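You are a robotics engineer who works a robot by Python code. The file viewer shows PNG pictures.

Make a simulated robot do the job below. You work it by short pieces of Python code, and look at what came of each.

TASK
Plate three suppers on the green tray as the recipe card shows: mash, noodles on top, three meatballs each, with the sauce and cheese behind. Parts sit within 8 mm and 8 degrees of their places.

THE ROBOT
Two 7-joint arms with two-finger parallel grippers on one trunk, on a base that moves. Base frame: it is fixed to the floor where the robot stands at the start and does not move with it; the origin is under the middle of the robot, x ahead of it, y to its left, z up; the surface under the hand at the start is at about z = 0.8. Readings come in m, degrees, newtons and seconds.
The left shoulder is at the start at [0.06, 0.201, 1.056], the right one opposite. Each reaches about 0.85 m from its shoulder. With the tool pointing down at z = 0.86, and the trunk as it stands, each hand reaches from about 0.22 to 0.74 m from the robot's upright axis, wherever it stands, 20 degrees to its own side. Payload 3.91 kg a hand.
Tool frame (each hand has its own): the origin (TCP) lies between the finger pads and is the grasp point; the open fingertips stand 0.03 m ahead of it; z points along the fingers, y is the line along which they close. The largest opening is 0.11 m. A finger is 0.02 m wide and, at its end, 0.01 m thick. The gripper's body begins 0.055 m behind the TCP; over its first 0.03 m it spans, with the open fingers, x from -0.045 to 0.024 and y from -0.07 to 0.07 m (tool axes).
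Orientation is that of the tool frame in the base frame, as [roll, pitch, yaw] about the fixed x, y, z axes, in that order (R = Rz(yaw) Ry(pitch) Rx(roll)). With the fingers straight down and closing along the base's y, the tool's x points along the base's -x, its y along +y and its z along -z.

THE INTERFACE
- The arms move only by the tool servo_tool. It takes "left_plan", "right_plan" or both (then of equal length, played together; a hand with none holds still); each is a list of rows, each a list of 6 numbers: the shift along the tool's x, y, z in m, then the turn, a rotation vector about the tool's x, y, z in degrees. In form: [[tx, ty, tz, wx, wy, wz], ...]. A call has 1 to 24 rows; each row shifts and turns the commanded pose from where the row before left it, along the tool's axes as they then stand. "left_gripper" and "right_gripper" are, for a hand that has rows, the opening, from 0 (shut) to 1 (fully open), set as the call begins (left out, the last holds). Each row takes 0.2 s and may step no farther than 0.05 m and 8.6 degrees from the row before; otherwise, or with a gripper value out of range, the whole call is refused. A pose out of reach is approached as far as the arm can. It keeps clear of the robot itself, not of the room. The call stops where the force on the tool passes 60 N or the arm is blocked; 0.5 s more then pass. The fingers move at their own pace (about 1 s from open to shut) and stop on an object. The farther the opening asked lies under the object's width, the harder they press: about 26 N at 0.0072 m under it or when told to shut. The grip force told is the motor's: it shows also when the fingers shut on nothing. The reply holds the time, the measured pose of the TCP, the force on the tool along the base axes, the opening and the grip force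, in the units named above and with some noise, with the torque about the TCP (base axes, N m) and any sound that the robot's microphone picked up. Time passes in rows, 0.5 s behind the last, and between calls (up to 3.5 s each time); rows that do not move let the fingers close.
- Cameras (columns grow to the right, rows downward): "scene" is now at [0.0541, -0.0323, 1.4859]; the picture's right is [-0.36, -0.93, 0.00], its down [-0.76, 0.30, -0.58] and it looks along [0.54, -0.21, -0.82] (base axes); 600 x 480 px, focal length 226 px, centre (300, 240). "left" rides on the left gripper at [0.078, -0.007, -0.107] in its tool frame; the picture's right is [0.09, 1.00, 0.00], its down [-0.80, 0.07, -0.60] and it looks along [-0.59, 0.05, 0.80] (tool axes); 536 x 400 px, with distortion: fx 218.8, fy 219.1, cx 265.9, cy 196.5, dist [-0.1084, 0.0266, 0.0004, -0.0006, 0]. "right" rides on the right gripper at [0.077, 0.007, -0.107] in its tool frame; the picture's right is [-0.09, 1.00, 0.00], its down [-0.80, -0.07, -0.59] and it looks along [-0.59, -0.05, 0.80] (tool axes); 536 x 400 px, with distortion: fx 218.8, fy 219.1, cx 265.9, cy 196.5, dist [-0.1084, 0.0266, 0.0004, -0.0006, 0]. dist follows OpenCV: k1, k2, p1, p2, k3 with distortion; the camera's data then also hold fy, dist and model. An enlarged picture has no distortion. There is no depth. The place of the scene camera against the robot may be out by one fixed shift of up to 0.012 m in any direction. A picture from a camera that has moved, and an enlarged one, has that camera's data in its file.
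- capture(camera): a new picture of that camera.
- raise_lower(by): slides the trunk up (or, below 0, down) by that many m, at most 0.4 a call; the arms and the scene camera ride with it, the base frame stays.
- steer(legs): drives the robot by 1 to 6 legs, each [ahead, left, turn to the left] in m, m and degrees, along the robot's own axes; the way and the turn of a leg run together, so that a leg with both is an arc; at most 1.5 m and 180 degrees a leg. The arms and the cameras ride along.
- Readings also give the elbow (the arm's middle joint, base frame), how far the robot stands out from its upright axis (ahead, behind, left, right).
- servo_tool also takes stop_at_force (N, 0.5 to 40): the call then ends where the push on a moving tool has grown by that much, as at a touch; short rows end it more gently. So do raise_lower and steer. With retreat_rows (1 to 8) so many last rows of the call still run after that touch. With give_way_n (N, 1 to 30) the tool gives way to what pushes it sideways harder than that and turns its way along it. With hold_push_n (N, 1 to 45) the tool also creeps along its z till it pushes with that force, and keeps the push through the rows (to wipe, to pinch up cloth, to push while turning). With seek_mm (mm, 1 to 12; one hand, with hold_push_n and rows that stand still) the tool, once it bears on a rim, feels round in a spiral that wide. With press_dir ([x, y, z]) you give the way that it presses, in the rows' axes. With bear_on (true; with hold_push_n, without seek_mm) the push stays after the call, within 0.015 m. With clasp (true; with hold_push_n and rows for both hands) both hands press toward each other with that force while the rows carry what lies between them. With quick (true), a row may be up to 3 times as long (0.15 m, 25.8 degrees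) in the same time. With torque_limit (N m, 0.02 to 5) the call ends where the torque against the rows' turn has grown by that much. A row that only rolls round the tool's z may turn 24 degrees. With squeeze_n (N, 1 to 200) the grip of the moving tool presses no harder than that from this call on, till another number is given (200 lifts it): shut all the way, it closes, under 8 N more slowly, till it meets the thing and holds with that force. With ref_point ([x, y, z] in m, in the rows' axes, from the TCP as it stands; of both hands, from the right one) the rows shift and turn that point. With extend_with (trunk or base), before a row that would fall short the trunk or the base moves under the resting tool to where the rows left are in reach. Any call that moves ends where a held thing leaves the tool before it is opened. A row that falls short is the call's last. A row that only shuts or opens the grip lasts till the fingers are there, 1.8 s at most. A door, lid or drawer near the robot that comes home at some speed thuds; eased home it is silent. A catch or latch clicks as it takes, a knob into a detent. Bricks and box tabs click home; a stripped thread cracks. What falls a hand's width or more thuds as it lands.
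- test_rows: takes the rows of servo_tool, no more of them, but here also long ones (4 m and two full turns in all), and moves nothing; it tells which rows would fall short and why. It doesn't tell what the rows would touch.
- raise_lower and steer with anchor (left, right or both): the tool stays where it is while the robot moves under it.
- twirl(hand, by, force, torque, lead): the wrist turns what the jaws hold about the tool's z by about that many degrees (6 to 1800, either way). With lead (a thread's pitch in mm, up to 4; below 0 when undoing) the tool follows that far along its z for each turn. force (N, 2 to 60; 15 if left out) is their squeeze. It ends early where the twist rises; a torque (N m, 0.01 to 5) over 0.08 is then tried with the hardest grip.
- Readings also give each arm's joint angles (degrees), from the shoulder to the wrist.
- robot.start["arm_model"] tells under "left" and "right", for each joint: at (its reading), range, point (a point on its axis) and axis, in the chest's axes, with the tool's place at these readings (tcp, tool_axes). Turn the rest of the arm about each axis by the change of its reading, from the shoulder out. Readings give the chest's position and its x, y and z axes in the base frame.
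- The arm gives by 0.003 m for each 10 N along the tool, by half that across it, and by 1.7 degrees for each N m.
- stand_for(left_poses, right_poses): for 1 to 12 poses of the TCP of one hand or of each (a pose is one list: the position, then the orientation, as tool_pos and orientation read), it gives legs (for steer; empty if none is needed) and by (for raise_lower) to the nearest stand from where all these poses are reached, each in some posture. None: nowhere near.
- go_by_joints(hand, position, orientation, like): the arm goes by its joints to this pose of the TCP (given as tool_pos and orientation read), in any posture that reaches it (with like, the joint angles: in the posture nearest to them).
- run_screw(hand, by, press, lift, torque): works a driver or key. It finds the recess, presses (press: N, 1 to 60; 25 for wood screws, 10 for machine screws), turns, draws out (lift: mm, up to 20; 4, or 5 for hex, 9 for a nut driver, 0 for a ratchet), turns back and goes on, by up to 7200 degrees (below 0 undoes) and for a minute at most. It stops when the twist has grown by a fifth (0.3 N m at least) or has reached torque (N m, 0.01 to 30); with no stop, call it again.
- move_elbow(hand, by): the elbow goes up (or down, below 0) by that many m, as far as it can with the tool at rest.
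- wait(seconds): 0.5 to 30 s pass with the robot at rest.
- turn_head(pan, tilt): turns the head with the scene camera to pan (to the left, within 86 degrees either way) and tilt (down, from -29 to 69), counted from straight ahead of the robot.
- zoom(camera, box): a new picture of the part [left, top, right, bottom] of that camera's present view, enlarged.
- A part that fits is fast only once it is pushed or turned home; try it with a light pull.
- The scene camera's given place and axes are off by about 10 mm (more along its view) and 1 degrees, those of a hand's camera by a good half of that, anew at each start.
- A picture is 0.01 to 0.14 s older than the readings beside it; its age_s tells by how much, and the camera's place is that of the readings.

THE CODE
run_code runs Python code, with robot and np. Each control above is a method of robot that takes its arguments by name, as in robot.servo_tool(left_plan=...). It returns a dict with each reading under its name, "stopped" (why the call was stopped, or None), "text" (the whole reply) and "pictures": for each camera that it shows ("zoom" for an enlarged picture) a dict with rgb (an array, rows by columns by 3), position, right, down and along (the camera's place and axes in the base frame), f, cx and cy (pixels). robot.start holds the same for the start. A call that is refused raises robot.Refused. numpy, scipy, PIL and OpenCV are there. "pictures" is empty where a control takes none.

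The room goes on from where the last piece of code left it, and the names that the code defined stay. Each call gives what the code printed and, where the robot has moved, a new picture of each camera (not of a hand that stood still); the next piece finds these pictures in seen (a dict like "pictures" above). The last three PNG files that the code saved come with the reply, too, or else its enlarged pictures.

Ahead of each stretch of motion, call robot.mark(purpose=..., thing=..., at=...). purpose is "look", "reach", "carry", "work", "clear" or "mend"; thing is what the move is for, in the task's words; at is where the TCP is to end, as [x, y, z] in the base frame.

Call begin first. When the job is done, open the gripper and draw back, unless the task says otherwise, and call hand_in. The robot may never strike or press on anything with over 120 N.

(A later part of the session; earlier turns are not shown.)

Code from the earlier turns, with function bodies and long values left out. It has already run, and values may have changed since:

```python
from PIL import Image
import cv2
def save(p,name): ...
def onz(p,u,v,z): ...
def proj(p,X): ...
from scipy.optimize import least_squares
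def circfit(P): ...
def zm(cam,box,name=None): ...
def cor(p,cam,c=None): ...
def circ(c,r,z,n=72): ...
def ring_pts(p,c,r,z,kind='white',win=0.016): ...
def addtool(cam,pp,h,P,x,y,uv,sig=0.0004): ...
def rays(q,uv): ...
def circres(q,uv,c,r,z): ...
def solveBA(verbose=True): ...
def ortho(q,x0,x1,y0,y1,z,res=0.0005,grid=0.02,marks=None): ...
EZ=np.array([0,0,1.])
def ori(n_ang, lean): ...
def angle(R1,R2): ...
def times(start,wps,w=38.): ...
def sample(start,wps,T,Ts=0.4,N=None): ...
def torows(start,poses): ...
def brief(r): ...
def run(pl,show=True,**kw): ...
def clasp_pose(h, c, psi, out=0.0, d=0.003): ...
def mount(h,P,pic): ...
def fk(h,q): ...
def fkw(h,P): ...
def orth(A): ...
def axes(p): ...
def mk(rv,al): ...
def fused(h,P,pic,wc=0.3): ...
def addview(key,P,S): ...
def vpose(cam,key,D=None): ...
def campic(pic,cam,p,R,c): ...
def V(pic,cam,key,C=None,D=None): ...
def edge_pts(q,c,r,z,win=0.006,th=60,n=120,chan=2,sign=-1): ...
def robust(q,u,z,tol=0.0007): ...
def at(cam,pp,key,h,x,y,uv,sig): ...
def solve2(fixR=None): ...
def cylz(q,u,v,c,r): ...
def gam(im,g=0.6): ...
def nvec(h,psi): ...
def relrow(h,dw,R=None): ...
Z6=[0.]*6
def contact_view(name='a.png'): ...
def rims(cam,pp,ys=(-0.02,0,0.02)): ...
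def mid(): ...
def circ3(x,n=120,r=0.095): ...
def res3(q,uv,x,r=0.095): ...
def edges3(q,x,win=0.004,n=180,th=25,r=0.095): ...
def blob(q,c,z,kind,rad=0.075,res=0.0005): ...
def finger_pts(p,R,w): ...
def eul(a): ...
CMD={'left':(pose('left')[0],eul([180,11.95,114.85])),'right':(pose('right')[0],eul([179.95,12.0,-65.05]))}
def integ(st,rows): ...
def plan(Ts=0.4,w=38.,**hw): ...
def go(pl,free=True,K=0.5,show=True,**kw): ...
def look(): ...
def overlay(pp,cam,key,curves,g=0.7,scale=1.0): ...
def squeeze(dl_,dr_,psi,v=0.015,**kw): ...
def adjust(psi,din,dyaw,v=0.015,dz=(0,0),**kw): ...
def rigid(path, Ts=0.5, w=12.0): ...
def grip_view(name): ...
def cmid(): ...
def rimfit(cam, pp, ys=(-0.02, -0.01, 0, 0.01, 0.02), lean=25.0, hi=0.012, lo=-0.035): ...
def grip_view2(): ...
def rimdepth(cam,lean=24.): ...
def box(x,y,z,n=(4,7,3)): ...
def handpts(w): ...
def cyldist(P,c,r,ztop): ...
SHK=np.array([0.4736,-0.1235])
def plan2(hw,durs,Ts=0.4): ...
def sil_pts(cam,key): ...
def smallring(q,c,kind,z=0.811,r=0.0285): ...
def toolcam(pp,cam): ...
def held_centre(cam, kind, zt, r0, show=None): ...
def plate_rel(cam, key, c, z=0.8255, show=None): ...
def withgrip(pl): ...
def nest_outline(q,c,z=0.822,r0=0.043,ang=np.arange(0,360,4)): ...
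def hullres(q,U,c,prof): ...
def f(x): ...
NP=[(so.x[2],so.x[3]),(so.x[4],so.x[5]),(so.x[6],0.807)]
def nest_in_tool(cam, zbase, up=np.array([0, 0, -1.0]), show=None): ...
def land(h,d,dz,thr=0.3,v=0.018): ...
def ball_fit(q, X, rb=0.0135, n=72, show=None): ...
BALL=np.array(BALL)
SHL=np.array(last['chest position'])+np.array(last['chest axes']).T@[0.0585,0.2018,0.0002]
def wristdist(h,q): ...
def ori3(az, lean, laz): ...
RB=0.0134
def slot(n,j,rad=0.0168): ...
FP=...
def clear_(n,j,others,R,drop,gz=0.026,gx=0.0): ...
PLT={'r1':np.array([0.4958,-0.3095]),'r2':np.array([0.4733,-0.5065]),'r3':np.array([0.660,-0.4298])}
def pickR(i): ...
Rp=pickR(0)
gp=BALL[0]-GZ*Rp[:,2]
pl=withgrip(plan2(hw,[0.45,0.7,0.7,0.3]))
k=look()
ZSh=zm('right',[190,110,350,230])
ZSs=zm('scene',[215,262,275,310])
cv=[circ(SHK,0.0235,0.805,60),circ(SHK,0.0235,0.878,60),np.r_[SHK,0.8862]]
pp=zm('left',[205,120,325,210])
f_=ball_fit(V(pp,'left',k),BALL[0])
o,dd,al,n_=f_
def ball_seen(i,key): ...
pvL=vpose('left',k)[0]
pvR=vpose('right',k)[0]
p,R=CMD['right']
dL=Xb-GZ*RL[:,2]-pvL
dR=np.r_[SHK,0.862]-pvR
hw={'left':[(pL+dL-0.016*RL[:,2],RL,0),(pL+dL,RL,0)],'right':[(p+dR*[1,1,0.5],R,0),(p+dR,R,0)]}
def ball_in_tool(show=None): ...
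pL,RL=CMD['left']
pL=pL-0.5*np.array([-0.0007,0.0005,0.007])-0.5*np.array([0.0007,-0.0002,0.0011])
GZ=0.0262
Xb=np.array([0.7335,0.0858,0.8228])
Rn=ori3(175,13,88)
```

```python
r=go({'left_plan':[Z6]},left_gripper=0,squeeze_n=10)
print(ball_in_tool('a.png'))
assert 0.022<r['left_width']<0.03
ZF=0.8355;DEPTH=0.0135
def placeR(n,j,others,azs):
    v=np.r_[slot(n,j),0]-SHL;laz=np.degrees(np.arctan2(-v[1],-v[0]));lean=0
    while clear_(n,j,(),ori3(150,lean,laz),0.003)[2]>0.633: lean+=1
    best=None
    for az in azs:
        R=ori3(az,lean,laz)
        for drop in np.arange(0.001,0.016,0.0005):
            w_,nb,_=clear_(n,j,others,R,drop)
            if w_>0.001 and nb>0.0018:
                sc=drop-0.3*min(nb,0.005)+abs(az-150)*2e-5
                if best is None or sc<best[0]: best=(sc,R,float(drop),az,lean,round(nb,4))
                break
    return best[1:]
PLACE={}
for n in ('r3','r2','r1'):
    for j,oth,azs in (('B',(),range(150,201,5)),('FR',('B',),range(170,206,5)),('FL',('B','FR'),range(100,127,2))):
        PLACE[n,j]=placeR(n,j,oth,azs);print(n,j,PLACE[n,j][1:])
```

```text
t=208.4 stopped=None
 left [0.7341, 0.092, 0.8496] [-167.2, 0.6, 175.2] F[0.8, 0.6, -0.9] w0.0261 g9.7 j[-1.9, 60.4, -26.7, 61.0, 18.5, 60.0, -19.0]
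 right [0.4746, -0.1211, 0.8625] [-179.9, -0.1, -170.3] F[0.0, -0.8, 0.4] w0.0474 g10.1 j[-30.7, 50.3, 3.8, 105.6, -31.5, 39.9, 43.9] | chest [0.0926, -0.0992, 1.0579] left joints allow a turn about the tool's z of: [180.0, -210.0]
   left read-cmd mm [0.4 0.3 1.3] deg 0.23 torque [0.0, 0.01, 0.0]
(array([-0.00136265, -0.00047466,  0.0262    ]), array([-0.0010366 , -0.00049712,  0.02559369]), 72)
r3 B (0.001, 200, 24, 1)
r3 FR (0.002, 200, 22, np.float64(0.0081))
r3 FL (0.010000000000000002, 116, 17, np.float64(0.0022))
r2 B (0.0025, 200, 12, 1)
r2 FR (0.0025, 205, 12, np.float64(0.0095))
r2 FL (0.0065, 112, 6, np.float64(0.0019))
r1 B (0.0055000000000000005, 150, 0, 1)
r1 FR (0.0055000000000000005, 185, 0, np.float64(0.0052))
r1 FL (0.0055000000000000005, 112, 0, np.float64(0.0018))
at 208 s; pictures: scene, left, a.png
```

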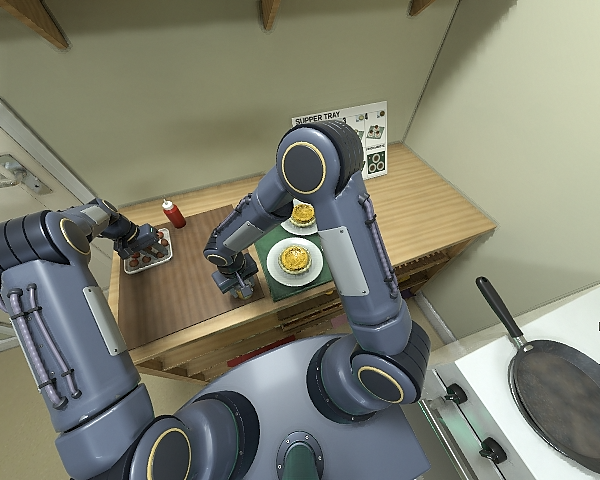

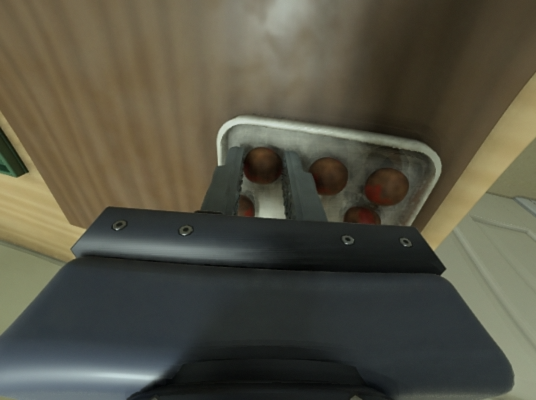

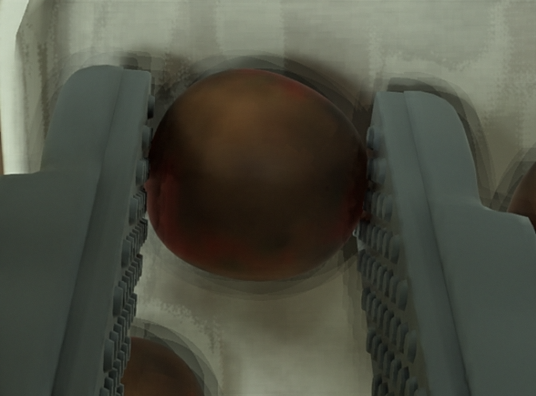

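```python
def placeR(n,j,others,azs,minlean=0):
    v=np.r_[slot(n,j),0]-SHL;laz=np.degrees(np.arctan2(-v[1],-v[0]));lean=minlean
    while clear_(n,j,(),ori3(150,lean,laz),0.003)[2]>0.633: lean+=1
    best=None
    for az in azs:
        R=ori3(az,lean,laz)
        for drop in np.arange(0.0015,0.016,0.0005):
            w_,nb,_=clear_(n,j,others,R,drop);fl=((FP-[0,0,0.026])@R.T)[:,2].min()+RB+drop
            if w_>0.001 and nb>0.0018 and fl>0.0012:
                sc=drop-0.3*min(nb,0.005)+abs(az-150)*2e-5
                if best is None or sc<best[0]: best=(sc,R,float(drop),az,lean,round(float(nb),4))
                break
    return best[1:]
for n in ('r3','r2','r1'):
    for j,oth,azs in (('B',(),range(150,201,5)),('FR',('B',),range(170,206,5)),('FL',('B','FR'),range(100,127,2))):
        PLACE[n,j]=placeR(n,j,oth,azs,13 if j!='FL' else 0);print(n,j,PLACE[n,j][1:])
def carry_wps(n,j,hb,hover=0.014):
    p,R=CMD['left'];Rq,drop=PLACE[n,j][:2];c=np.r_[slot(n,j),ZF+RB+drop]
    up=p-0.035*R[:,2];top=np.r_[c[:2],0.895]-Rq@hb
    return [(up,R,0.1),(np.r_[up[:2]+0.12*(top-up)[:2],0.925],R,0.22),(top,Rq,0.27),(c+hover*EZ-Rq@hb,Rq,0.09)]
hb=np.array([-0.0012,0,0.026]);wl=carry_wps('r3','B',hb)
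p,R=CMD['right']
hw={'left':wl,'right':[(p+0.06*EZ,R,0),(p+[0,-0.08,0.08],R,0),([0.50,-0.75,0.94],ori(165,0),0),([0.505,-0.76,0.94],ori(165,0),0)]}
pl=plan2(hw,[0.5,0.4,2.2,0.45]);print(len(pl['left_plan']),robot.test_rows(**pl)['text'])
robot.mark(purpose="carry",thing="meatball",at=[*map(float,wl[-1][0]-0.014*EZ)])
r=go(pl)
k=look();print(ball_in_tool())
x,n_,e=plate_rel('left',k,PLT['r3'],show='a.png');print(x.round(4),n_,e)
pp=zm('left',[165,85,365,228]);Image.fromarray(overlay(pp,'left',k,[circ(x,0.0422,x[2]+0.0225,90),circ(x,0.032,x[2]+0.023,90),circ(x,0.032,x[2]+0.0105,90)],1,1.5)).save('b.png')
```

```text
r3 B (0.003, 200, 24, 1.0)
r3 FR (0.002, 200, 22, 0.0081)
r3 FL (0.01, 116, 17, 0.0022)
r2 B (0.002, 200, 13, 1.0)
r2 FR (0.0025, 200, 13, 0.0089)
r2 FL (0.006500000000000001, 112, 6, 0.0019)
r1 B (0.002, 200, 13, 1.0)
r1 FR (0.003, 200, 13, 0.0086)
r1 FL (0.0055, 112, 0, 0.0018)
20 every row is in reach
t=213.5 stopped=None
 left [0.6665, -0.4229, 0.8873] [-158.1, 9.4, -158.1] F[0.7, 0.0, -0.1] w0.0261 g9.4 j[-46.5, 89.6, -35.5, 29.4, 23.7, 53.5, 59.8]
 right [0.5054, -0.7606, 0.9387] [179.9, 0.3, 165.3] F[0.3, -0.1, -1.1] w0.0474 g10.1 j[36.8, 45.4, -6.0, 47.9, -11.2, 73.6, -30.7] | chest [0.0934, -0.102, 1.0588] left joints allow a turn about the tool's z of: [240.0, -120.0] right joints allow a turn about the tool's z of: [220.0, -150.0]
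   left read-cmd mm [-1.8  1.8 -2.2] deg 0.3 torque [-0.02, 0.01, 0.01]
   right read-cmd mm [ 0.4 -0.6 -1.3] deg 0.44 torque [0.02, 0.04, -0.03]
(array([ 2.47935580e-04, -4.42866102e-05,  2.62000000e-02]), array([ 0.00525659, -0.00042753,  0.01667467]), 57)
[ 0.6604 -0.4303  0.8252] 74 0.00018986658028762732
at 213 s; pictures: scene, right, left, a.png, b.png
```

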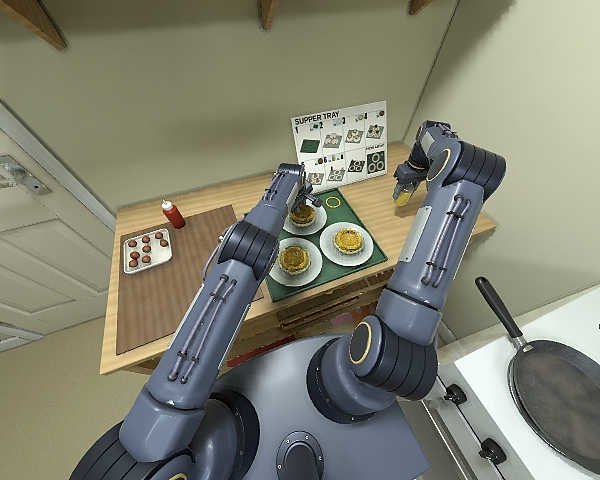

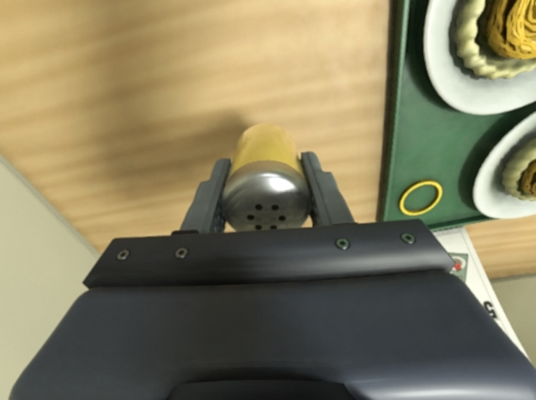

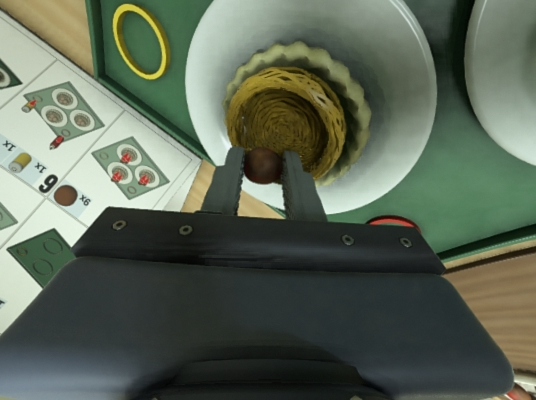

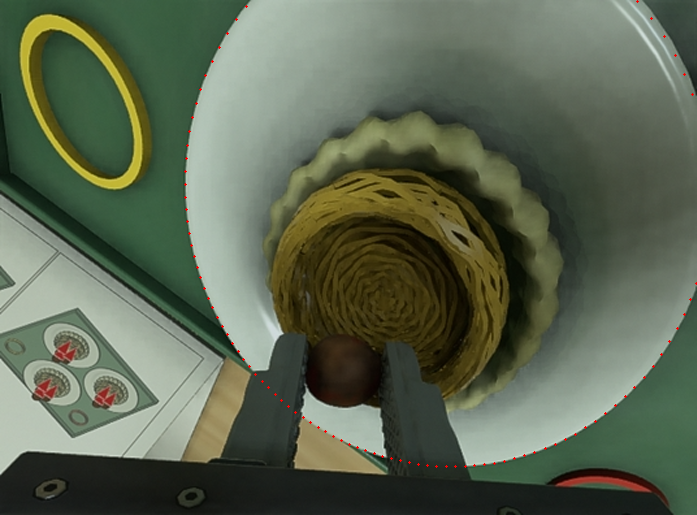

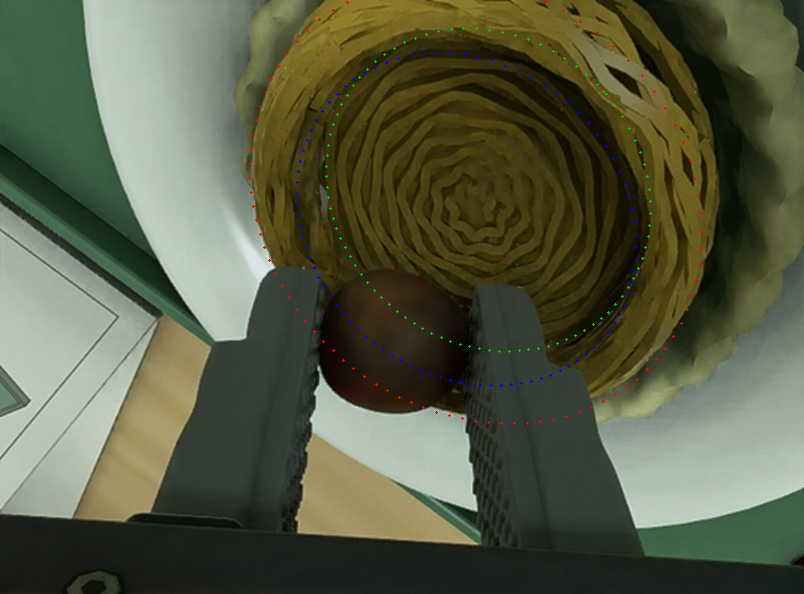

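```python
def nest_rel(key,x):
    pp=zm('left',[165,40,385,215]);q=dict(V(pp,'left',key));q['position']=q['position']-(x[2]+0.001-0.805)*EZ
    U=nest_outline(q,x[:2],ang=np.arange(0,360,3));U=U[U[:,1]<235] if len(U) else U
    so=least_squares(lambda c:hullres(q,U,c,NP),x[:2],loss='cauchy',f_scale=0.0005);return so.x,len(U),float(np.median(np.abs(so.fun)))
cn,n_,e=nest_rel(k,x);print(((cn-x[:2])*1000).round(1),n_,e)
print('flower',((onz(V(pp,'left',k),483/1.5,205/1.5,x[2]+0.0105)[:2]-x[:2])*1000).round(1))
def set_ball(n,j,x,key,hb,off=np.zeros(2)):
    pv,Rv=vpose('left',key);c=np.r_[x[:2]+off+slot(n,j)-PLT[n],x[2]+0.0105+RB+PLACE[n,j][1]];d=c-(pv+Rv@hb)
    print('move mm',(d*1000).round(1));assert np.linalg.norm(d[:2])<0.008 and -0.021<d[2]<-0.007
    p,R=CMD['left'];return go(plan(Ts=0.3,left=[(p+d*[1,1,0.35],R,0.025),(p+d,R,0.02)]),free=False)
r=set_ball('r3','B',x,k,hb)
k=look();x2=plate_rel('left',k,PLT['r3'])[0];pv,Rv=vpose('left',k);print('ball rel. plate',(((pv+Rv@hb)-x2)*1000).round(1))
zm('left',[190,90,360,215],'a.png');
```

```text
[-0.5 -0.2] 61 0.00020073524259794917
flower [-1.5  0.5]
move mm [  2.1  -2.3 -11.9]
t=214.9 stopped=None
 left [0.6711, -0.4264, 0.8772] [-158.2, 9.4, -158.2] F[-1.4, 1.1, 3.6] w0.0261 g9.3 j[-45.2, 92.0, -35.6, 25.6, 23.4, 54.4, 60.6]
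 right [0.5053, -0.7606, 0.9389] [179.9, 0.3, 165.3] F[-0.5, 0.1, 0.0] w0.0474 g10.7 j[36.8, 45.5, -6.0, 47.8, -11.2, 73.6, -30.7] | chest [0.093, -0.1017, 1.0588] left joints allow a turn about the tool's z of: [240.0, -110.0]
   left read-cmd mm [ 1.6 -0.3  0.7] deg 0.3 torque [0.03, 0.06, 0.01]
ball rel. plate [17.6 -2.6 28. ]
at 215 s; pictures: scene, left, a.png
```

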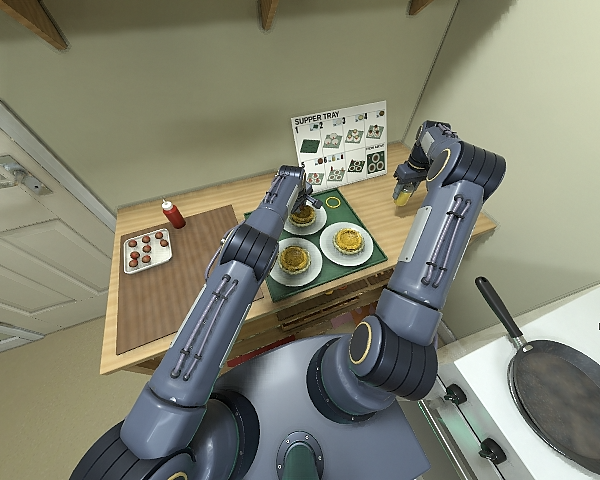

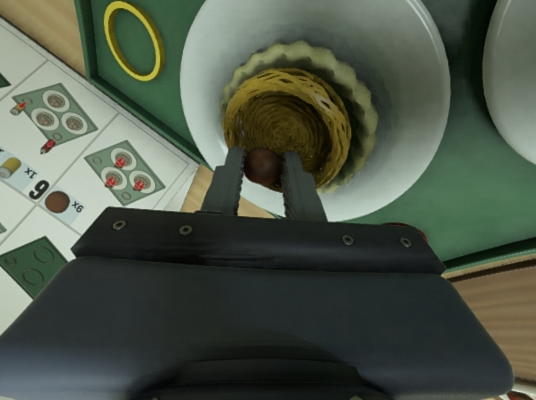

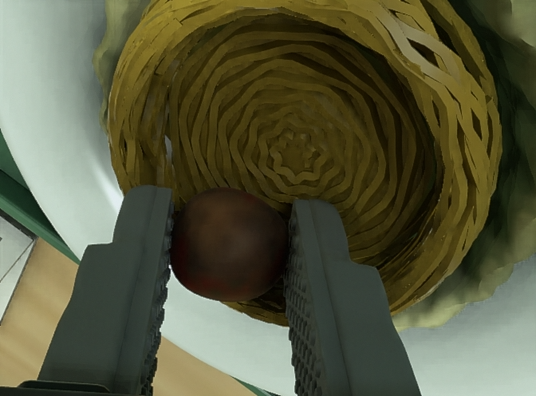

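```python
FLO=0.0135;ZF=0.825+FLO;DEPTH=0.011
for n in ('r3','r2','r1'):
    for j,oth,azs in (('B',(),range(150,201,5)),('FR',('B',),range(170,206,5)),('FL',('B','FR'),range(100,127,2))):
        PLACE[n,j]=placeR(n,j,oth,azs,9 if j!='FL' else 0);print(n,j,PLACE[n,j][1:])
PICK={1:ori3(175,0,180),2:ori3(175,14,262),4:ori3(130,0,180),3:ori3(175,14,92),5:ori3(175,10,262),7:ori3(175,10,183),6:ori3(175,20,135),8:ori3(175,20,222)}
for i,R in PICK.items(): print(i,round(np.linalg.norm(BALL[i]-(GZ+0.205)*R[:,2]-SHL),3),round(cyldist(handpts(0.034)@R.T+BALL[i]-GZ*R[:,2],(0.8577,0.004),0.0245,0.90),4),round(cyldist(handpts(0.034)@R.T+BALL[i]-GZ*R[:,2],(0.8577,0.004),0.017,0.94),4))
def release_to(i,wopen=0.0325):
    p,R=CMD['left'];Rp=PICK[i];gp=BALL[i]-GZ*Rp[:,2];up=p-0.032*R[:,2];top=gp-0.06*Rp[:,2]
    wl=[(up,R,0.09),(np.r_[up[:2]+0.12*(top-up)[:2],0.93],R,0.22),(np.r_[top[:2]+[-0.015,-0.02],0.925],Rp,0.28),(gp-0.024*Rp[:,2],Rp,0.12)]
    pl=withgrip(plan(w=42,left=wl));print('rows',len(pl['left_plan']))
    robot.mark(purpose="reach",thing="meatball",at=[*map(float,gp)])
    return go(pl,left_gripper=wopen/0.11)
r=release_to(1)
k=look();print(ball_seen(1,k),BALL[1])
zm('scene',[278,195,328,235],'a.png');
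```

```text
r3 B (0.003, 200, 24, 1.0)
r3 FR (0.0015, 185, 22, 0.0042)
r3 FL (0.008, 112, 17, 0.0022)
r2 B (0.0015, 200, 12, 1.0)
r2 FR (0.0015, 185, 12, 0.0049)
r2 FL (0.006500000000000001, 112, 6, 0.0019)
r1 B (0.0015, 200, 9, 1.0)
r1 FR (0.0015, 190, 9, 0.0062)
r1 FL (0.0055, 112, 0, 0.0018)
1 0.562 0.0753 0.0822
2 0.558 0.0881 0.0901
4 0.605 0.0743 0.0786
3 0.608 0.0312 0.0324
5 0.594 0.0651 0.0696
7 0.609 0.0249 0.0308
6 0.59 0.0275 0.0179
8 0.593 0.048 0.0526
rows 18
Traceback (most recent call last):
  File "code95", line 14, in <module>
    r=release_to(1)
  File "code95", line 13, in release_to
    return go(pl,left_gripper=wopen/0.11)
  File "code39", line 15, in go
    r=upd(robot.servo_tool(**{k:v[i:i+24] for k,v in pl.items()},**kw))
          ~~~~~~~~~~~~~~~~^^^^^^^^^^^^^^^^^^^^^^^^^^^^^^^^^^^^^^^^^^^^
Refused: row 7 steps farther than a row can; nothing moved
at 215 s; pictures: scene
```

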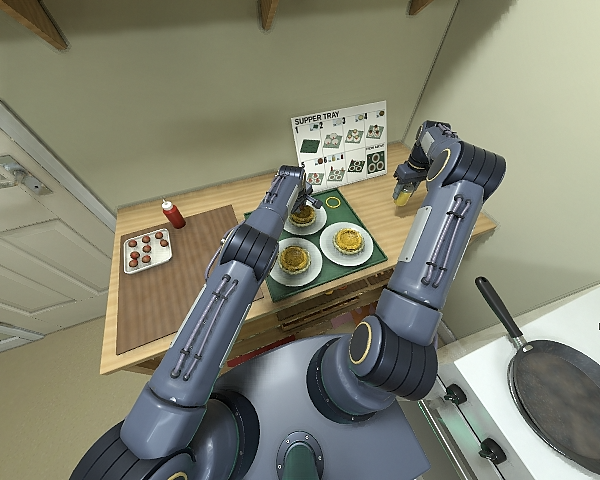

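```python
def release_to(i,wopen=0.0325):
    p,R=CMD['left'];Rp=PICK[i];gp=BALL[i]-GZ*Rp[:,2];up=p-0.032*R[:,2];top=gp-0.06*Rp[:,2]
    wl=[(up,R,0.09),(np.r_[up[:2]+0.12*(top-up)[:2],0.93],R,0.22),(np.r_[top[:2]+[-0.015,-0.02],0.925],Rp,0.24),(gp-0.024*Rp[:,2],Rp,0.12)]
    pl=withgrip(plan(w=41,left=wl));print('rows',len(pl['left_plan']))
    robot.mark(purpose="reach",thing="meatball",at=[*map(float,gp)])
    return go(pl,left_gripper=wopen/0.11)
def carry_wps(n,j,hb,hover=0.014):
    p,R=CMD['left'];Rq,drop=PLACE[n,j][:2];c=np.r_[slot(n,j),ZF+RB+drop]
    up=p-0.035*R[:,2];top=np.r_[c[:2],0.897]-Rq@hb
    return [(up,R,0.1),(np.r_[up[:2]+0.12*(top-up)[:2],0.925],R,0.22),(top,Rq,0.24),(c+hover*EZ-Rq@hb,Rq,0.09)]
r=release_to(1)
k=look();print(ball_seen(1,k),BALL[1])
def nest_view(n,key,name,js=('B','FR','FL')):
    q=V(robot.capture(camera='scene')['pictures']['scene'],'scene',key);u,v=proj(q,np.r_[PLT[n],0.845])[0]
    pp=zm('scene',[u-35,v-28,u+35,v+28]);q=V(pp,'scene',key)
    uu=edges3(q,np.r_[PLT[n],0.825,0,0],0.006,th=40);c=least_squares(lambda y:res3(q,uu,np.r_[y,0.825,0,0]),PLT[n],loss='cauchy',f_scale=0.0004).x
    pp=zm('scene',[u-20,v-16,u+20,v+16])
    im=overlay(pp,'scene',key,[np.array([np.r_[c+slot(n,j,0.0175)-PLT[n],ZF+RB] for j in js])],1,1)
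    q=V(pp,'scene',key)
    for j in js:
        X=np.r_[c+slot(n,j,0.0175)-PLT[n],ZF+RB];a,b=proj(q,X)[0];cv2.circle(im,(int(a),int(b)),int(q['f']*RB/((X-q['position'])@q['along'])),(0,255,255),1)
    if name: Image.fromarray(im).save(name)
    return im
nest_view('r3',k,'a.png');
```

```text
rows 19
t=220.5 stopped=None
 left [0.734, 0.1297, 0.8746] [179.7, 0.0, 175.2] F[0.3, -0.2, 0.3] w0.033 g0.1 j[-6.2, 58.9, -32.7, 61.2, 8.8, 60.3, -13.2]
 right [0.5054, -0.7605, 0.9388] [179.9, 0.3, 165.3] F[-0.3, -0.2, -1.5] w0.0474 g10.2 j[36.9, 45.6, -5.9, 47.6, -11.1, 73.7, -30.9] | chest [0.0934, -0.1007, 1.0587] left joints allow a turn about the tool's z of: [180.0, -210.0]
   left read-cmd mm [-2.2 -0.1  1.6] deg 0.36 torque [0.03, 0.02, -0.02]
(array([0.73661755, 0.13078748, 0.8228    ]), array([0.73548203, 0.13076758, 0.82525649]), 72) [0.73618177 0.1297708  0.8228    ]
at 221 s; pictures: scene, left, a.png
```

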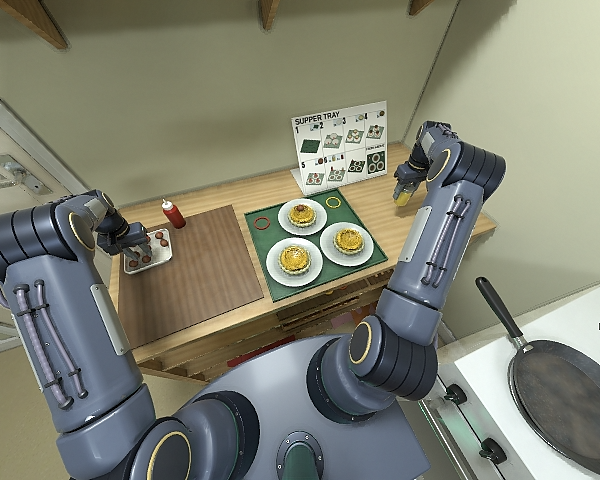

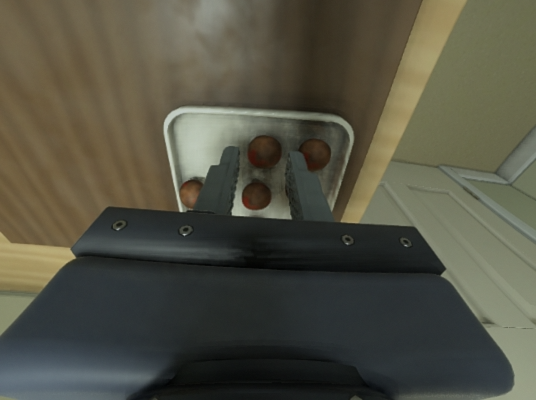

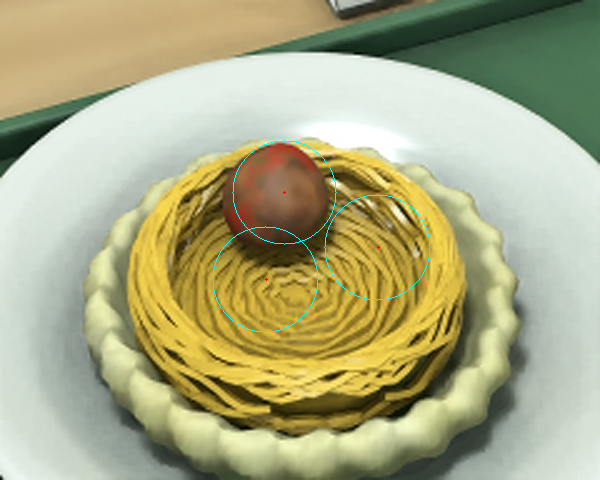

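```python
def pick(i,key,X=None):
    a,b,n_=ball_seen(i,key);X=a if X is None else X
    assert np.linalg.norm(X-BALL[i])<0.006 and n_>35,(a,b,n_)
    pv,Rv=vpose('left',key);p,R=CMD['left'];d=X-GZ*R[:,2]-pv
    r=go(plan(Ts=0.3,left=[(p+d-0.015*R[:,2],R,0.035),(p+d,R,0.03)]),free=False,show=False)
    f=np.linalg.norm(r['left_ft_force']);print('at grip',r['left_tool_pos'],r['left_ft_force'],r['left_torque'],ball_in_tool())
    assert f<4
    r=go({'left_plan':[Z6]},left_gripper=0,squeeze_n=10,show=False)
    a,b,n_=ball_in_tool();print('held',r['left_width'],r['left_finger_force'],a.round(4),b.round(4),n_)
    assert 0.022<r['left_width']<0.03
    return np.array([a[0],0,GZ])
def carry(n,j,hb):
    wl=carry_wps(n,j,hb);pl=plan(w=41,left=wl);print('rows',len(pl['left_plan']))
    robot.mark(purpose="carry",thing="meatball",at=[*map(float,wl[-1][0]-0.014*EZ)])
    r=go(pl);key=look();x,n_,e=plate_rel('left',key,PLT[n]);print('plate',x.round(4),n_,round(e,5))
    assert n_>35 and e<0.0005 and np.linalg.norm(x[:2]-PLT[n])<0.006 and abs(x[2]-0.825)<0.005
    return key,x
def hover_view(n,key,x,name='a.png'):
    pp=zm('left',[175,70,365,215]);q=V(pp,'left',key);im=overlay(pp,'left',key,[circ(x,0.0422,x[2]+0.0235,90)],0.8,1)
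    for j in ('B','FR','FL'):
        X=np.r_[x[:2]+slot(n,j,0.0175)-PLT[n],x[2]+FLO+RB];a,b=proj(q,X)[0];cv2.circle(im,(int(a),int(b)),int(q['f']*RB/((X-q['position'])@q['along'])),(0,255,255),1)
    Image.fromarray(im).save(name)
def set_ball(n,j,x,key,hb,off=np.zeros(2)):
    pv,Rv=vpose('left',key);c=np.r_[x[:2]+off+slot(n,j)-PLT[n],x[2]+FLO+RB+PLACE[n,j][1]];d=c-(pv+Rv@hb)
    print('move mm',(d*1000).round(1));assert np.linalg.norm(d[:2])<0.008 and -0.021<d[2]<-0.007
    p,R=CMD['left'];r=go(plan(Ts=0.3,left=[(p+d*[1,1,0.25],R,0.02),(p+d,R,0.02)]),free=False,show=False)
    key=look();x2=plate_rel('left',key,PLT[n])[0];pv,Rv=vpose('left',key)
    print('F',r['left_ft_force'],r['left_torque'],'ball off its aim mm',(((pv+Rv@hb)-x2-(c-x))*1000).round(1));return r,key,x2
hb=pick(1,k)
k,x=carry('r3','FR',hb);hover_view('r3',k,x)
```

```text
at grip [0.7403, 0.1301, 0.8486] [0.7, -0.4, 0.5] [0.04, 0.01, 0.03] (array([ 0.00212835, -0.00023896,  0.0262    ]), array([ 0.00285499, -0.00029403,  0.02478045]), 72)
held 0.0268 9.1 [ 0.0016 -0.0004  0.0262] [ 0.0025 -0.0004  0.0245] 72
rows 18
t=227.6 stopped=None
 left [0.6442, -0.4344, 0.8898] [-162.3, 12.7, -173.2] F[-0.1, 0.1, 0.1] w0.0268 g9.3 j[-47.5, 88.9, -30.1, 29.6, 17.9, 55.5, 48.2]
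 right [0.5055, -0.7607, 0.9387] [179.9, 0.3, 165.3] F[-0.4, 0.0, -1.5] w0.0474 g10.5 j[36.8, 45.5, -6.0, 47.9, -11.2, 73.5, -30.7] | chest [0.0924, -0.1017, 1.0587] left joints allow a turn about the tool's z of: [230.0, -130.0]
   left read-cmd mm [-0.7  1.3 -2.2] deg 0.38 torque [0.01, 0.01, -0.04]
plate [ 0.6608 -0.4304  0.8248] 119 0.00012
at 228 s; pictures: scene, left, a.png
```

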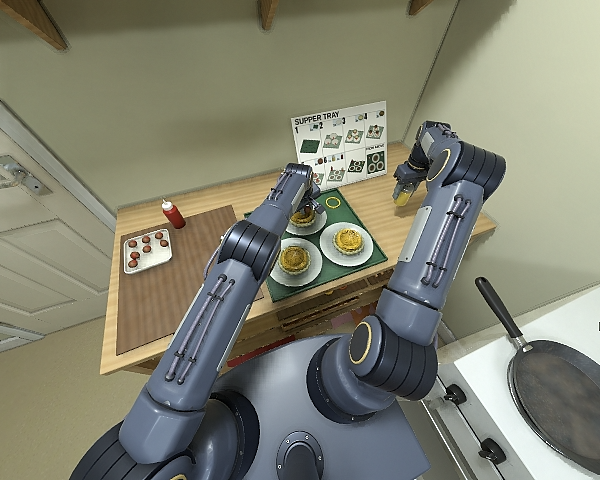

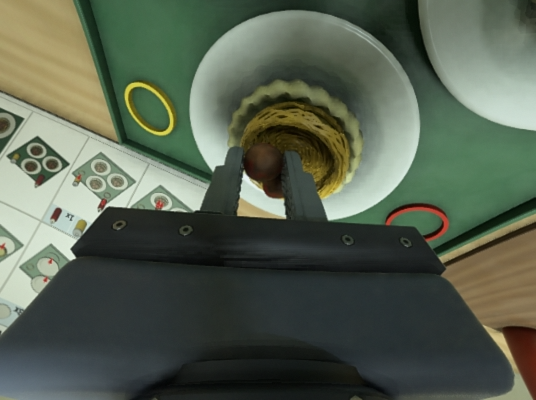

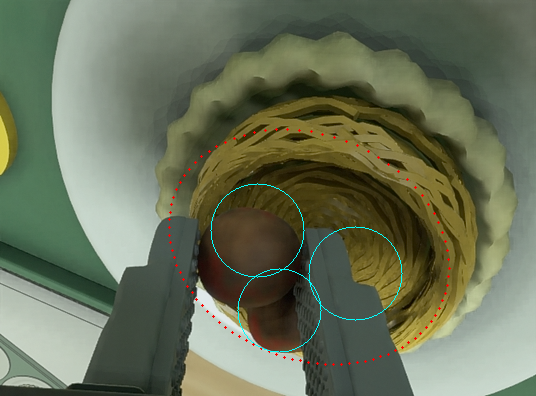

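```python
cn,n_,e=nest_rel(k,x);print(((cn-x[:2])*1000).round(1),n_,e)
pp=zm('left',[185,65,385,215])
cv=[circ(cn,NP[0][0],x[2]+0.001+NP[0][1]-0.805,90),circ(cn,NP[2][0],x[2]+0.003,90),circ(x,0.0555,x[2]+0.003,90)]
Image.fromarray(overlay(pp,'left',k,cv,0.7,1.6)).save('a.png')
nest_view('r3',k,'b.png');
```

```text
[-1.3  5. ] 42 0.00026709763101983794
at 228 s; pictures: a.png, b.png
```

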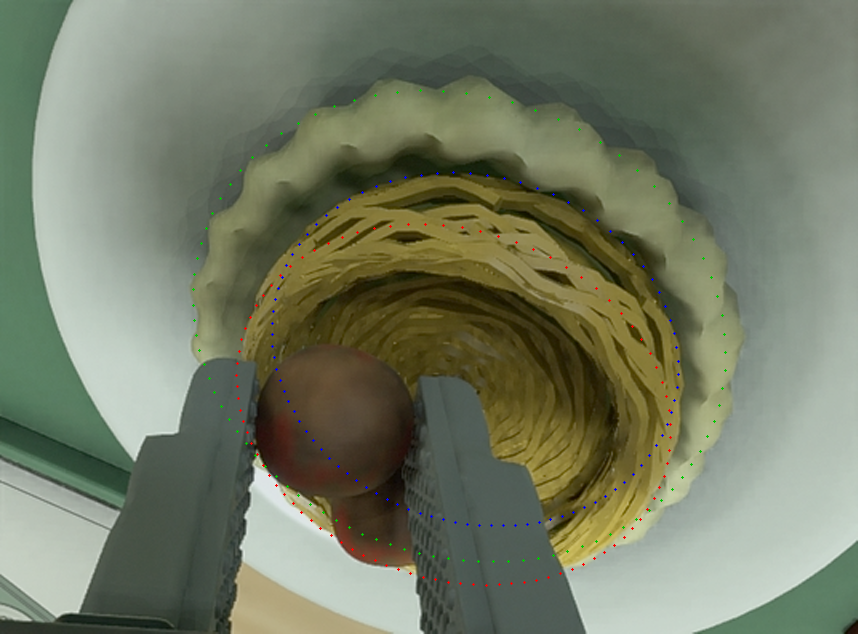

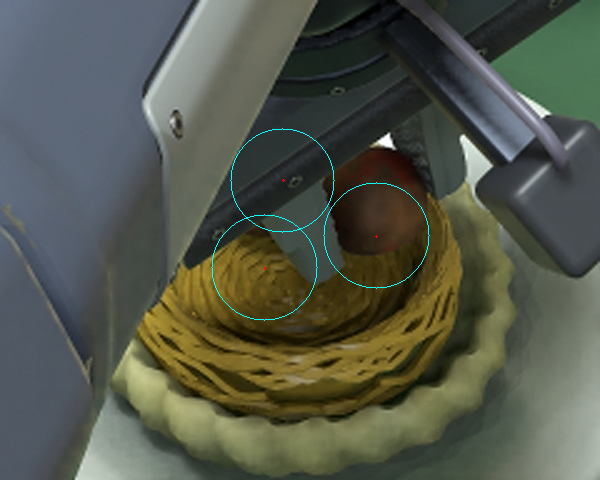

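```python
pv,Rv=vpose('left',k);b0=pv+Rv@hb;zc=x[2]+FLO+RB+0.003
c1=np.r_[x[:2]+[-0.0102,-0.0092],zc];c2=np.r_[x[:2]+[-0.0116,-0.0167],zc];c3=np.r_[x[:2]+[-0.0112,-0.0136],zc]
p,R=CMD['left']
robot.mark(purpose="mend",thing="noodle nest",at=[*map(float,p+c3-b0)])
r=go(plan(Ts=0.2,left=[(p+(c1-b0)*[1,1,0.2],R,0.02),(p+c1-b0,R,0.02),(p+c2-b0,R,0.012),(p+c3-b0,R,0.012)]),free=False)
k=look();x=plate_rel('left',k,PLT['r3'])[0];cn,n_,e=nest_rel(k,x);pv,Rv=vpose('left',k)
print('nest off',((cn-x[:2])*1000).round(1),n_,e,'ball rel plate',((pv+Rv@hb-x)*1000).round(1))
hover_view('r3',k,x)
```

```text
t=229.7 stopped=None
 left [0.6443, -0.4372, 0.8796] [-162.0, 13.1, -173.3] F[1.2, 0.4, 0.7] w0.0268 g9.7 j[-47.1, 90.1, -30.0, 28.9, 17.7, 54.5, 48.3]
 right [0.5054, -0.7607, 0.9387] [179.9, 0.3, 165.3] F[-0.6, 0.5, -2.1] w0.0474 g10.2 j[36.8, 45.5, -6.0, 47.9, -11.2, 73.5, -30.7] | chest [0.0923, -0.1017, 1.0587] left joints allow a turn about the tool's z of: [230.0, -130.0]
   left read-cmd mm [-1.  -0.6 -0.8] deg 0.42 torque [-0.02, -0.02, 0.0]
nest off [-2.3  1.3] 38 0.00027134855067756716 ball rel plate [-10.5 -13.8  30.4]
at 230 s; pictures: scene, left, a.png
```

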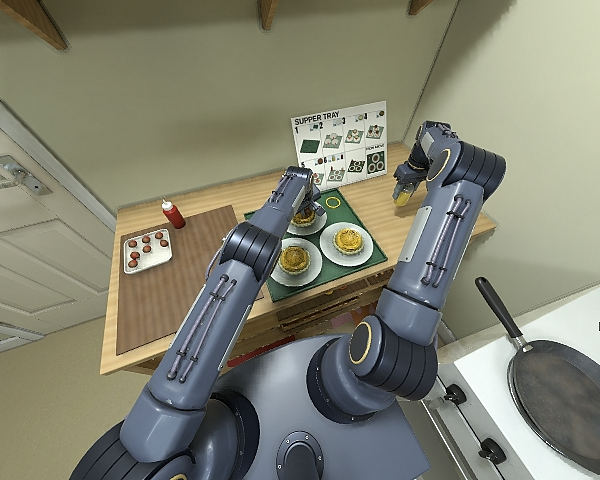

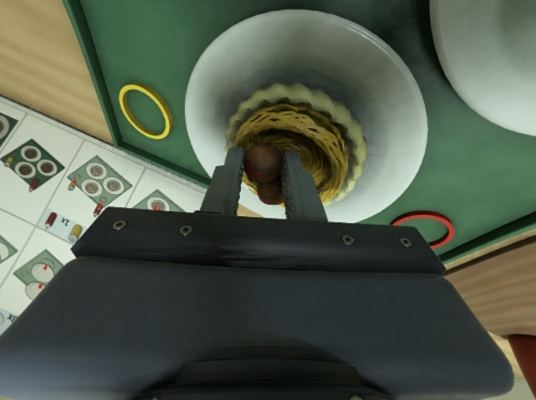

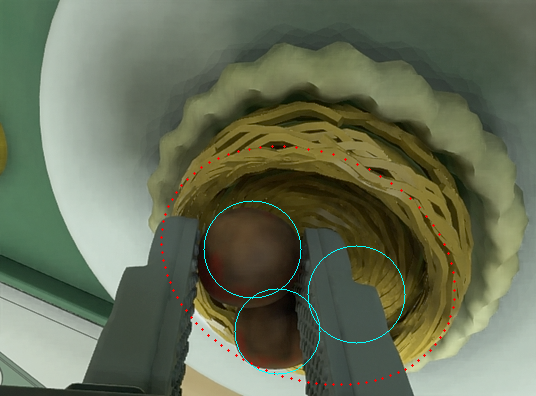

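```python
REM=[2,3,4,5,6,7,8]
def update_balls(key):
    pp=zm('scene',[115,222,180,278]);q=V(pp,'scene',key);new={}
    for i in REM:
        f_=ball_fit(q,BALL[i])
        if f_ and f_[3]>40: o,dd,al,n_=f_;new[i]=o+dd*(0.8228-o[2])/dd[2]
    med=np.median([new[i]-BALL[i] for i in new],0) if len(new)>=3 else np.zeros(3)
    for i in new:
        d=new[i]-BALL[i]-med
        if np.linalg.norm(d)>0.0015: BALL[i]=BALL[i]+d;print('ball',i,'moved',(d*1000).round(1))
    print('seen',list(new),'view offset',(med*1000).round(1));return pp
save(update_balls(k),'b.png')
for kk in PLACE:
    if kk[1]!='FL': PLACE[kk]=(PLACE[kk][0],max(PLACE[kk][1],0.003))+PLACE[kk][2:]
r=release_to(4)
k=look();print(ball_seen(4,k),BALL[4])
nest_view('r3',k,'a.png');
```

```text
ball 5 moved [-2.3 -1.9  0. ]
ball 6 moved [2.4 0.5 0. ]
seen [2, 4, 5, 6, 7, 8] view offset [ 0.1 -1.3  0. ]
rows 19
t=235.0 stopped=None
 left [0.7779, 0.125, 0.8732] [179.8, -0.1, 130.2] F[-0.3, -0.1, 0.5] w0.0326 g0.0 j[0.9, 64.7, -21.3, 44.6, -0.8, 68.5, -52.5]
 right [0.5054, -0.7605, 0.9388] [179.9, 0.3, 165.3] F[-0.1, -0.3, -1.6] w0.0474 g10.4 j[36.9, 45.6, -5.9, 47.6, -11.1, 73.7, -30.9] | chest [0.0937, -0.101, 1.0582] left joints allow a turn about the tool's z of: [130.0, -240.0]
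   left read-cmd mm [-1.4 -0.6  0.2] deg 0.3 torque [-0.05, 0.03, 0.05]
(array([0.78062162, 0.12239461, 0.8228    ]), array([0.78022873, 0.12278533, 0.82397928]), 72) [0.77925851 0.12564918 0.8228    ]
at 235 s; pictures: scene, left, b.png, a.png
```

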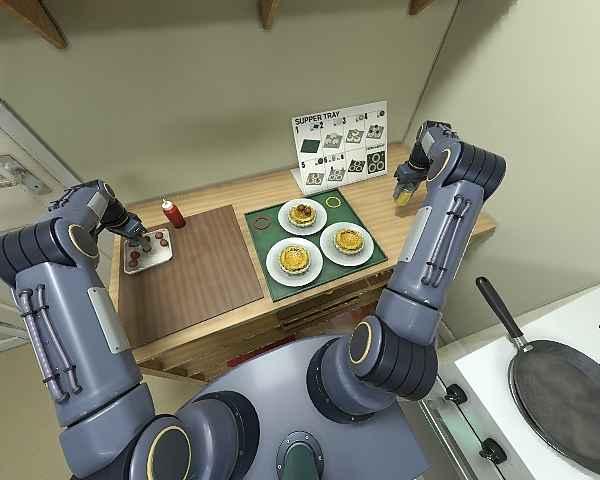

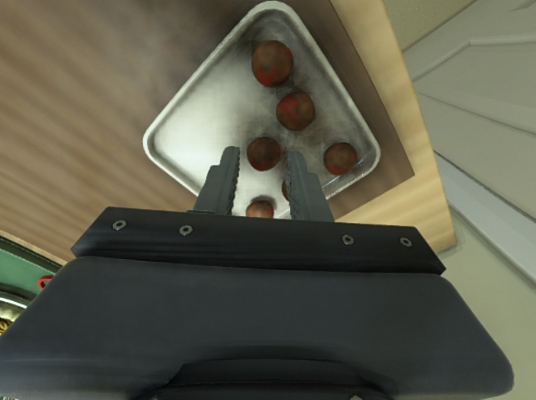

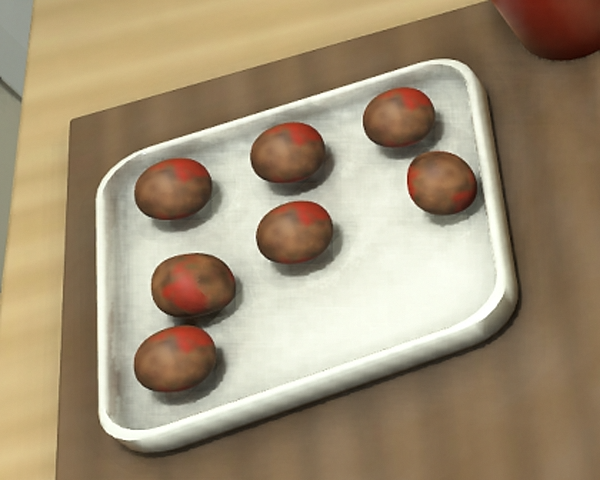

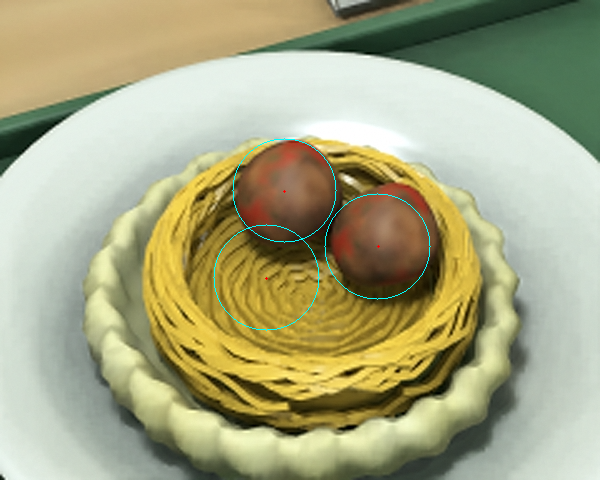

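```python
BALL[3]=onz(V(zm('scene',[115,222,180,278]),'scene',k),441,183,0.8228);print(BALL[3])
hb=pick(4,k);REM.remove(4)
k,x=carry('r3','FL',hb);cn,n_,e=nest_rel(k,x);print('nest off',((cn-x[:2])*1000).round(1),n_,e);hover_view('r3',k,x)
```

```text
[0.77642669 0.06710148 0.8228    ]
at grip [0.78, 0.1212, 0.8492] [-0.1, 0.0, -0.4] [-0.02, 0.03, 0.0] (array([9.44715660e-04, 2.05821632e-05, 2.62000000e-02]), array([ 1.66628607e-03, -3.58447481e-05,  2.48141160e-02]), 72)
held 0.0264 10.2 [ 0.0013 -0.0001  0.0262] [ 0.0027 -0.0003  0.0236] 72
rows 17
t=241.5 stopped=None
 left [0.6478, -0.4078, 0.9017] [173.7, 15.8, 111.1] F[-0.2, -0.6, -0.8] w0.0264 g9.8 j[-42.8, 85.4, -15.5, 29.8, 0.3, 61.1, -21.4]
 right [0.5054, -0.7607, 0.9388] [179.9, 0.3, 165.3] F[0.6, 1.2, -2.2] w0.0474 g9.5 j[36.8, 45.5, -6.0, 47.9, -11.2, 73.6, -30.7] | chest [0.0917, -0.1028, 1.0582] left joints allow a turn about the tool's z of: [160.0, -200.0]
   left read-cmd mm [-0.9  2.1  2.4] deg 0.04 torque [-0.01, 0.02, 0.0]
plate [ 0.6595 -0.4308  0.825 ] 144 0.00011
nest off [-3.1 -0.1] 48 0.0003130566363588015
at 241 s; pictures: scene, left, a.png
```

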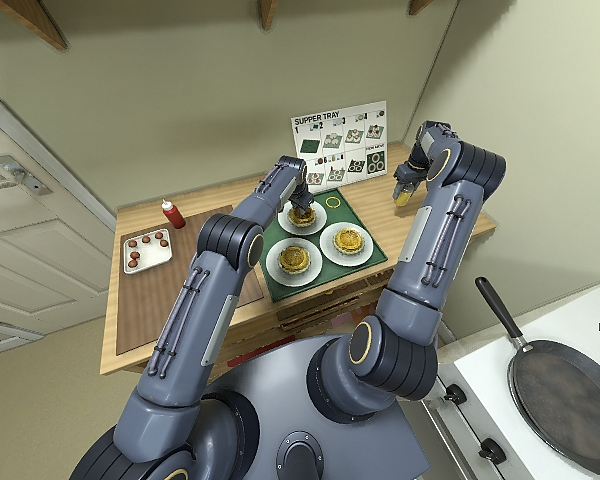

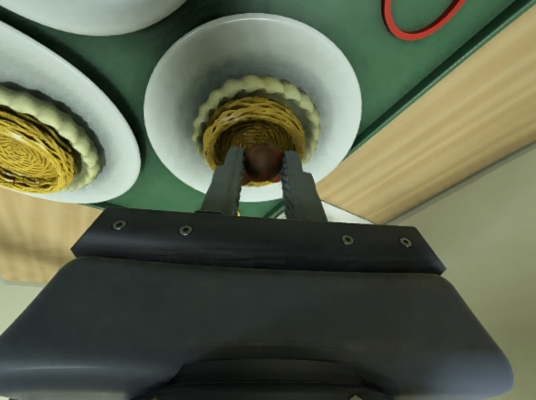

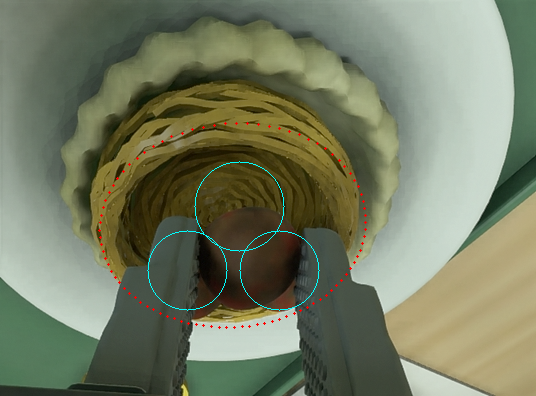

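```python
hb=np.array([0.0018,0,0.0253]);PLACE['r3','FL']=(PLACE['r3','FL'][0],0.0085)
r,k2,x2=set_ball('r3','FL',x,k,hb,off=np.array([-0.0019,-0.0002]))
hover_view('r3',k2,x2,'b.png')
assert np.linalg.norm(r['left_ft_force'])<3
save(update_balls(k2),'c.png')
r=release_to(2)
k=look();print(ball_seen(2,k),BALL[2])
nest_view('r3',k,'a.png');
```

```text
move mm [ -1.1  -3.9 -16.8]
F [-0.3, -0.5, -0.3] [0.01, 0.01, 0.0] ball off its aim mm [ 0.9 -2.4 -3.8]
seen [2, 3, 5, 6, 7, 8] view offset [-0.1 -1.2  0. ]
rows 19
t=248.2 stopped=None
 left [0.737, 0.1626, 0.8703] [166.2, 0.9, 174.9] F[0.4, -0.4, -0.5] w0.0332 g0.0 j[-10.9, 61.8, -40.5, 63.0, 2.0, 55.4, -8.3]
 right [0.5055, -0.7605, 0.9387] [179.9, 0.3, 165.3] F[-0.2, -0.2, -1.6] w0.0474 g10.2 j[37.0, 45.6, -5.9, 47.7, -11.1, 73.6, -30.9] | chest [0.0943, -0.1011, 1.0597] left joints allow a turn about the tool's z of: [190.0, -200.0]
   left read-cmd mm [-1.1  1.3 -1.2] deg 0.25 torque [-0.02, 0.02, 0.0]
(array([0.7394817 , 0.17313914, 0.8228    ]), array([0.73898623, 0.17291748, 0.82376511]), 72) [0.73982878 0.1733463  0.8228    ]
at 248 s; pictures: scene, left, b.png, c.png, a.png
```

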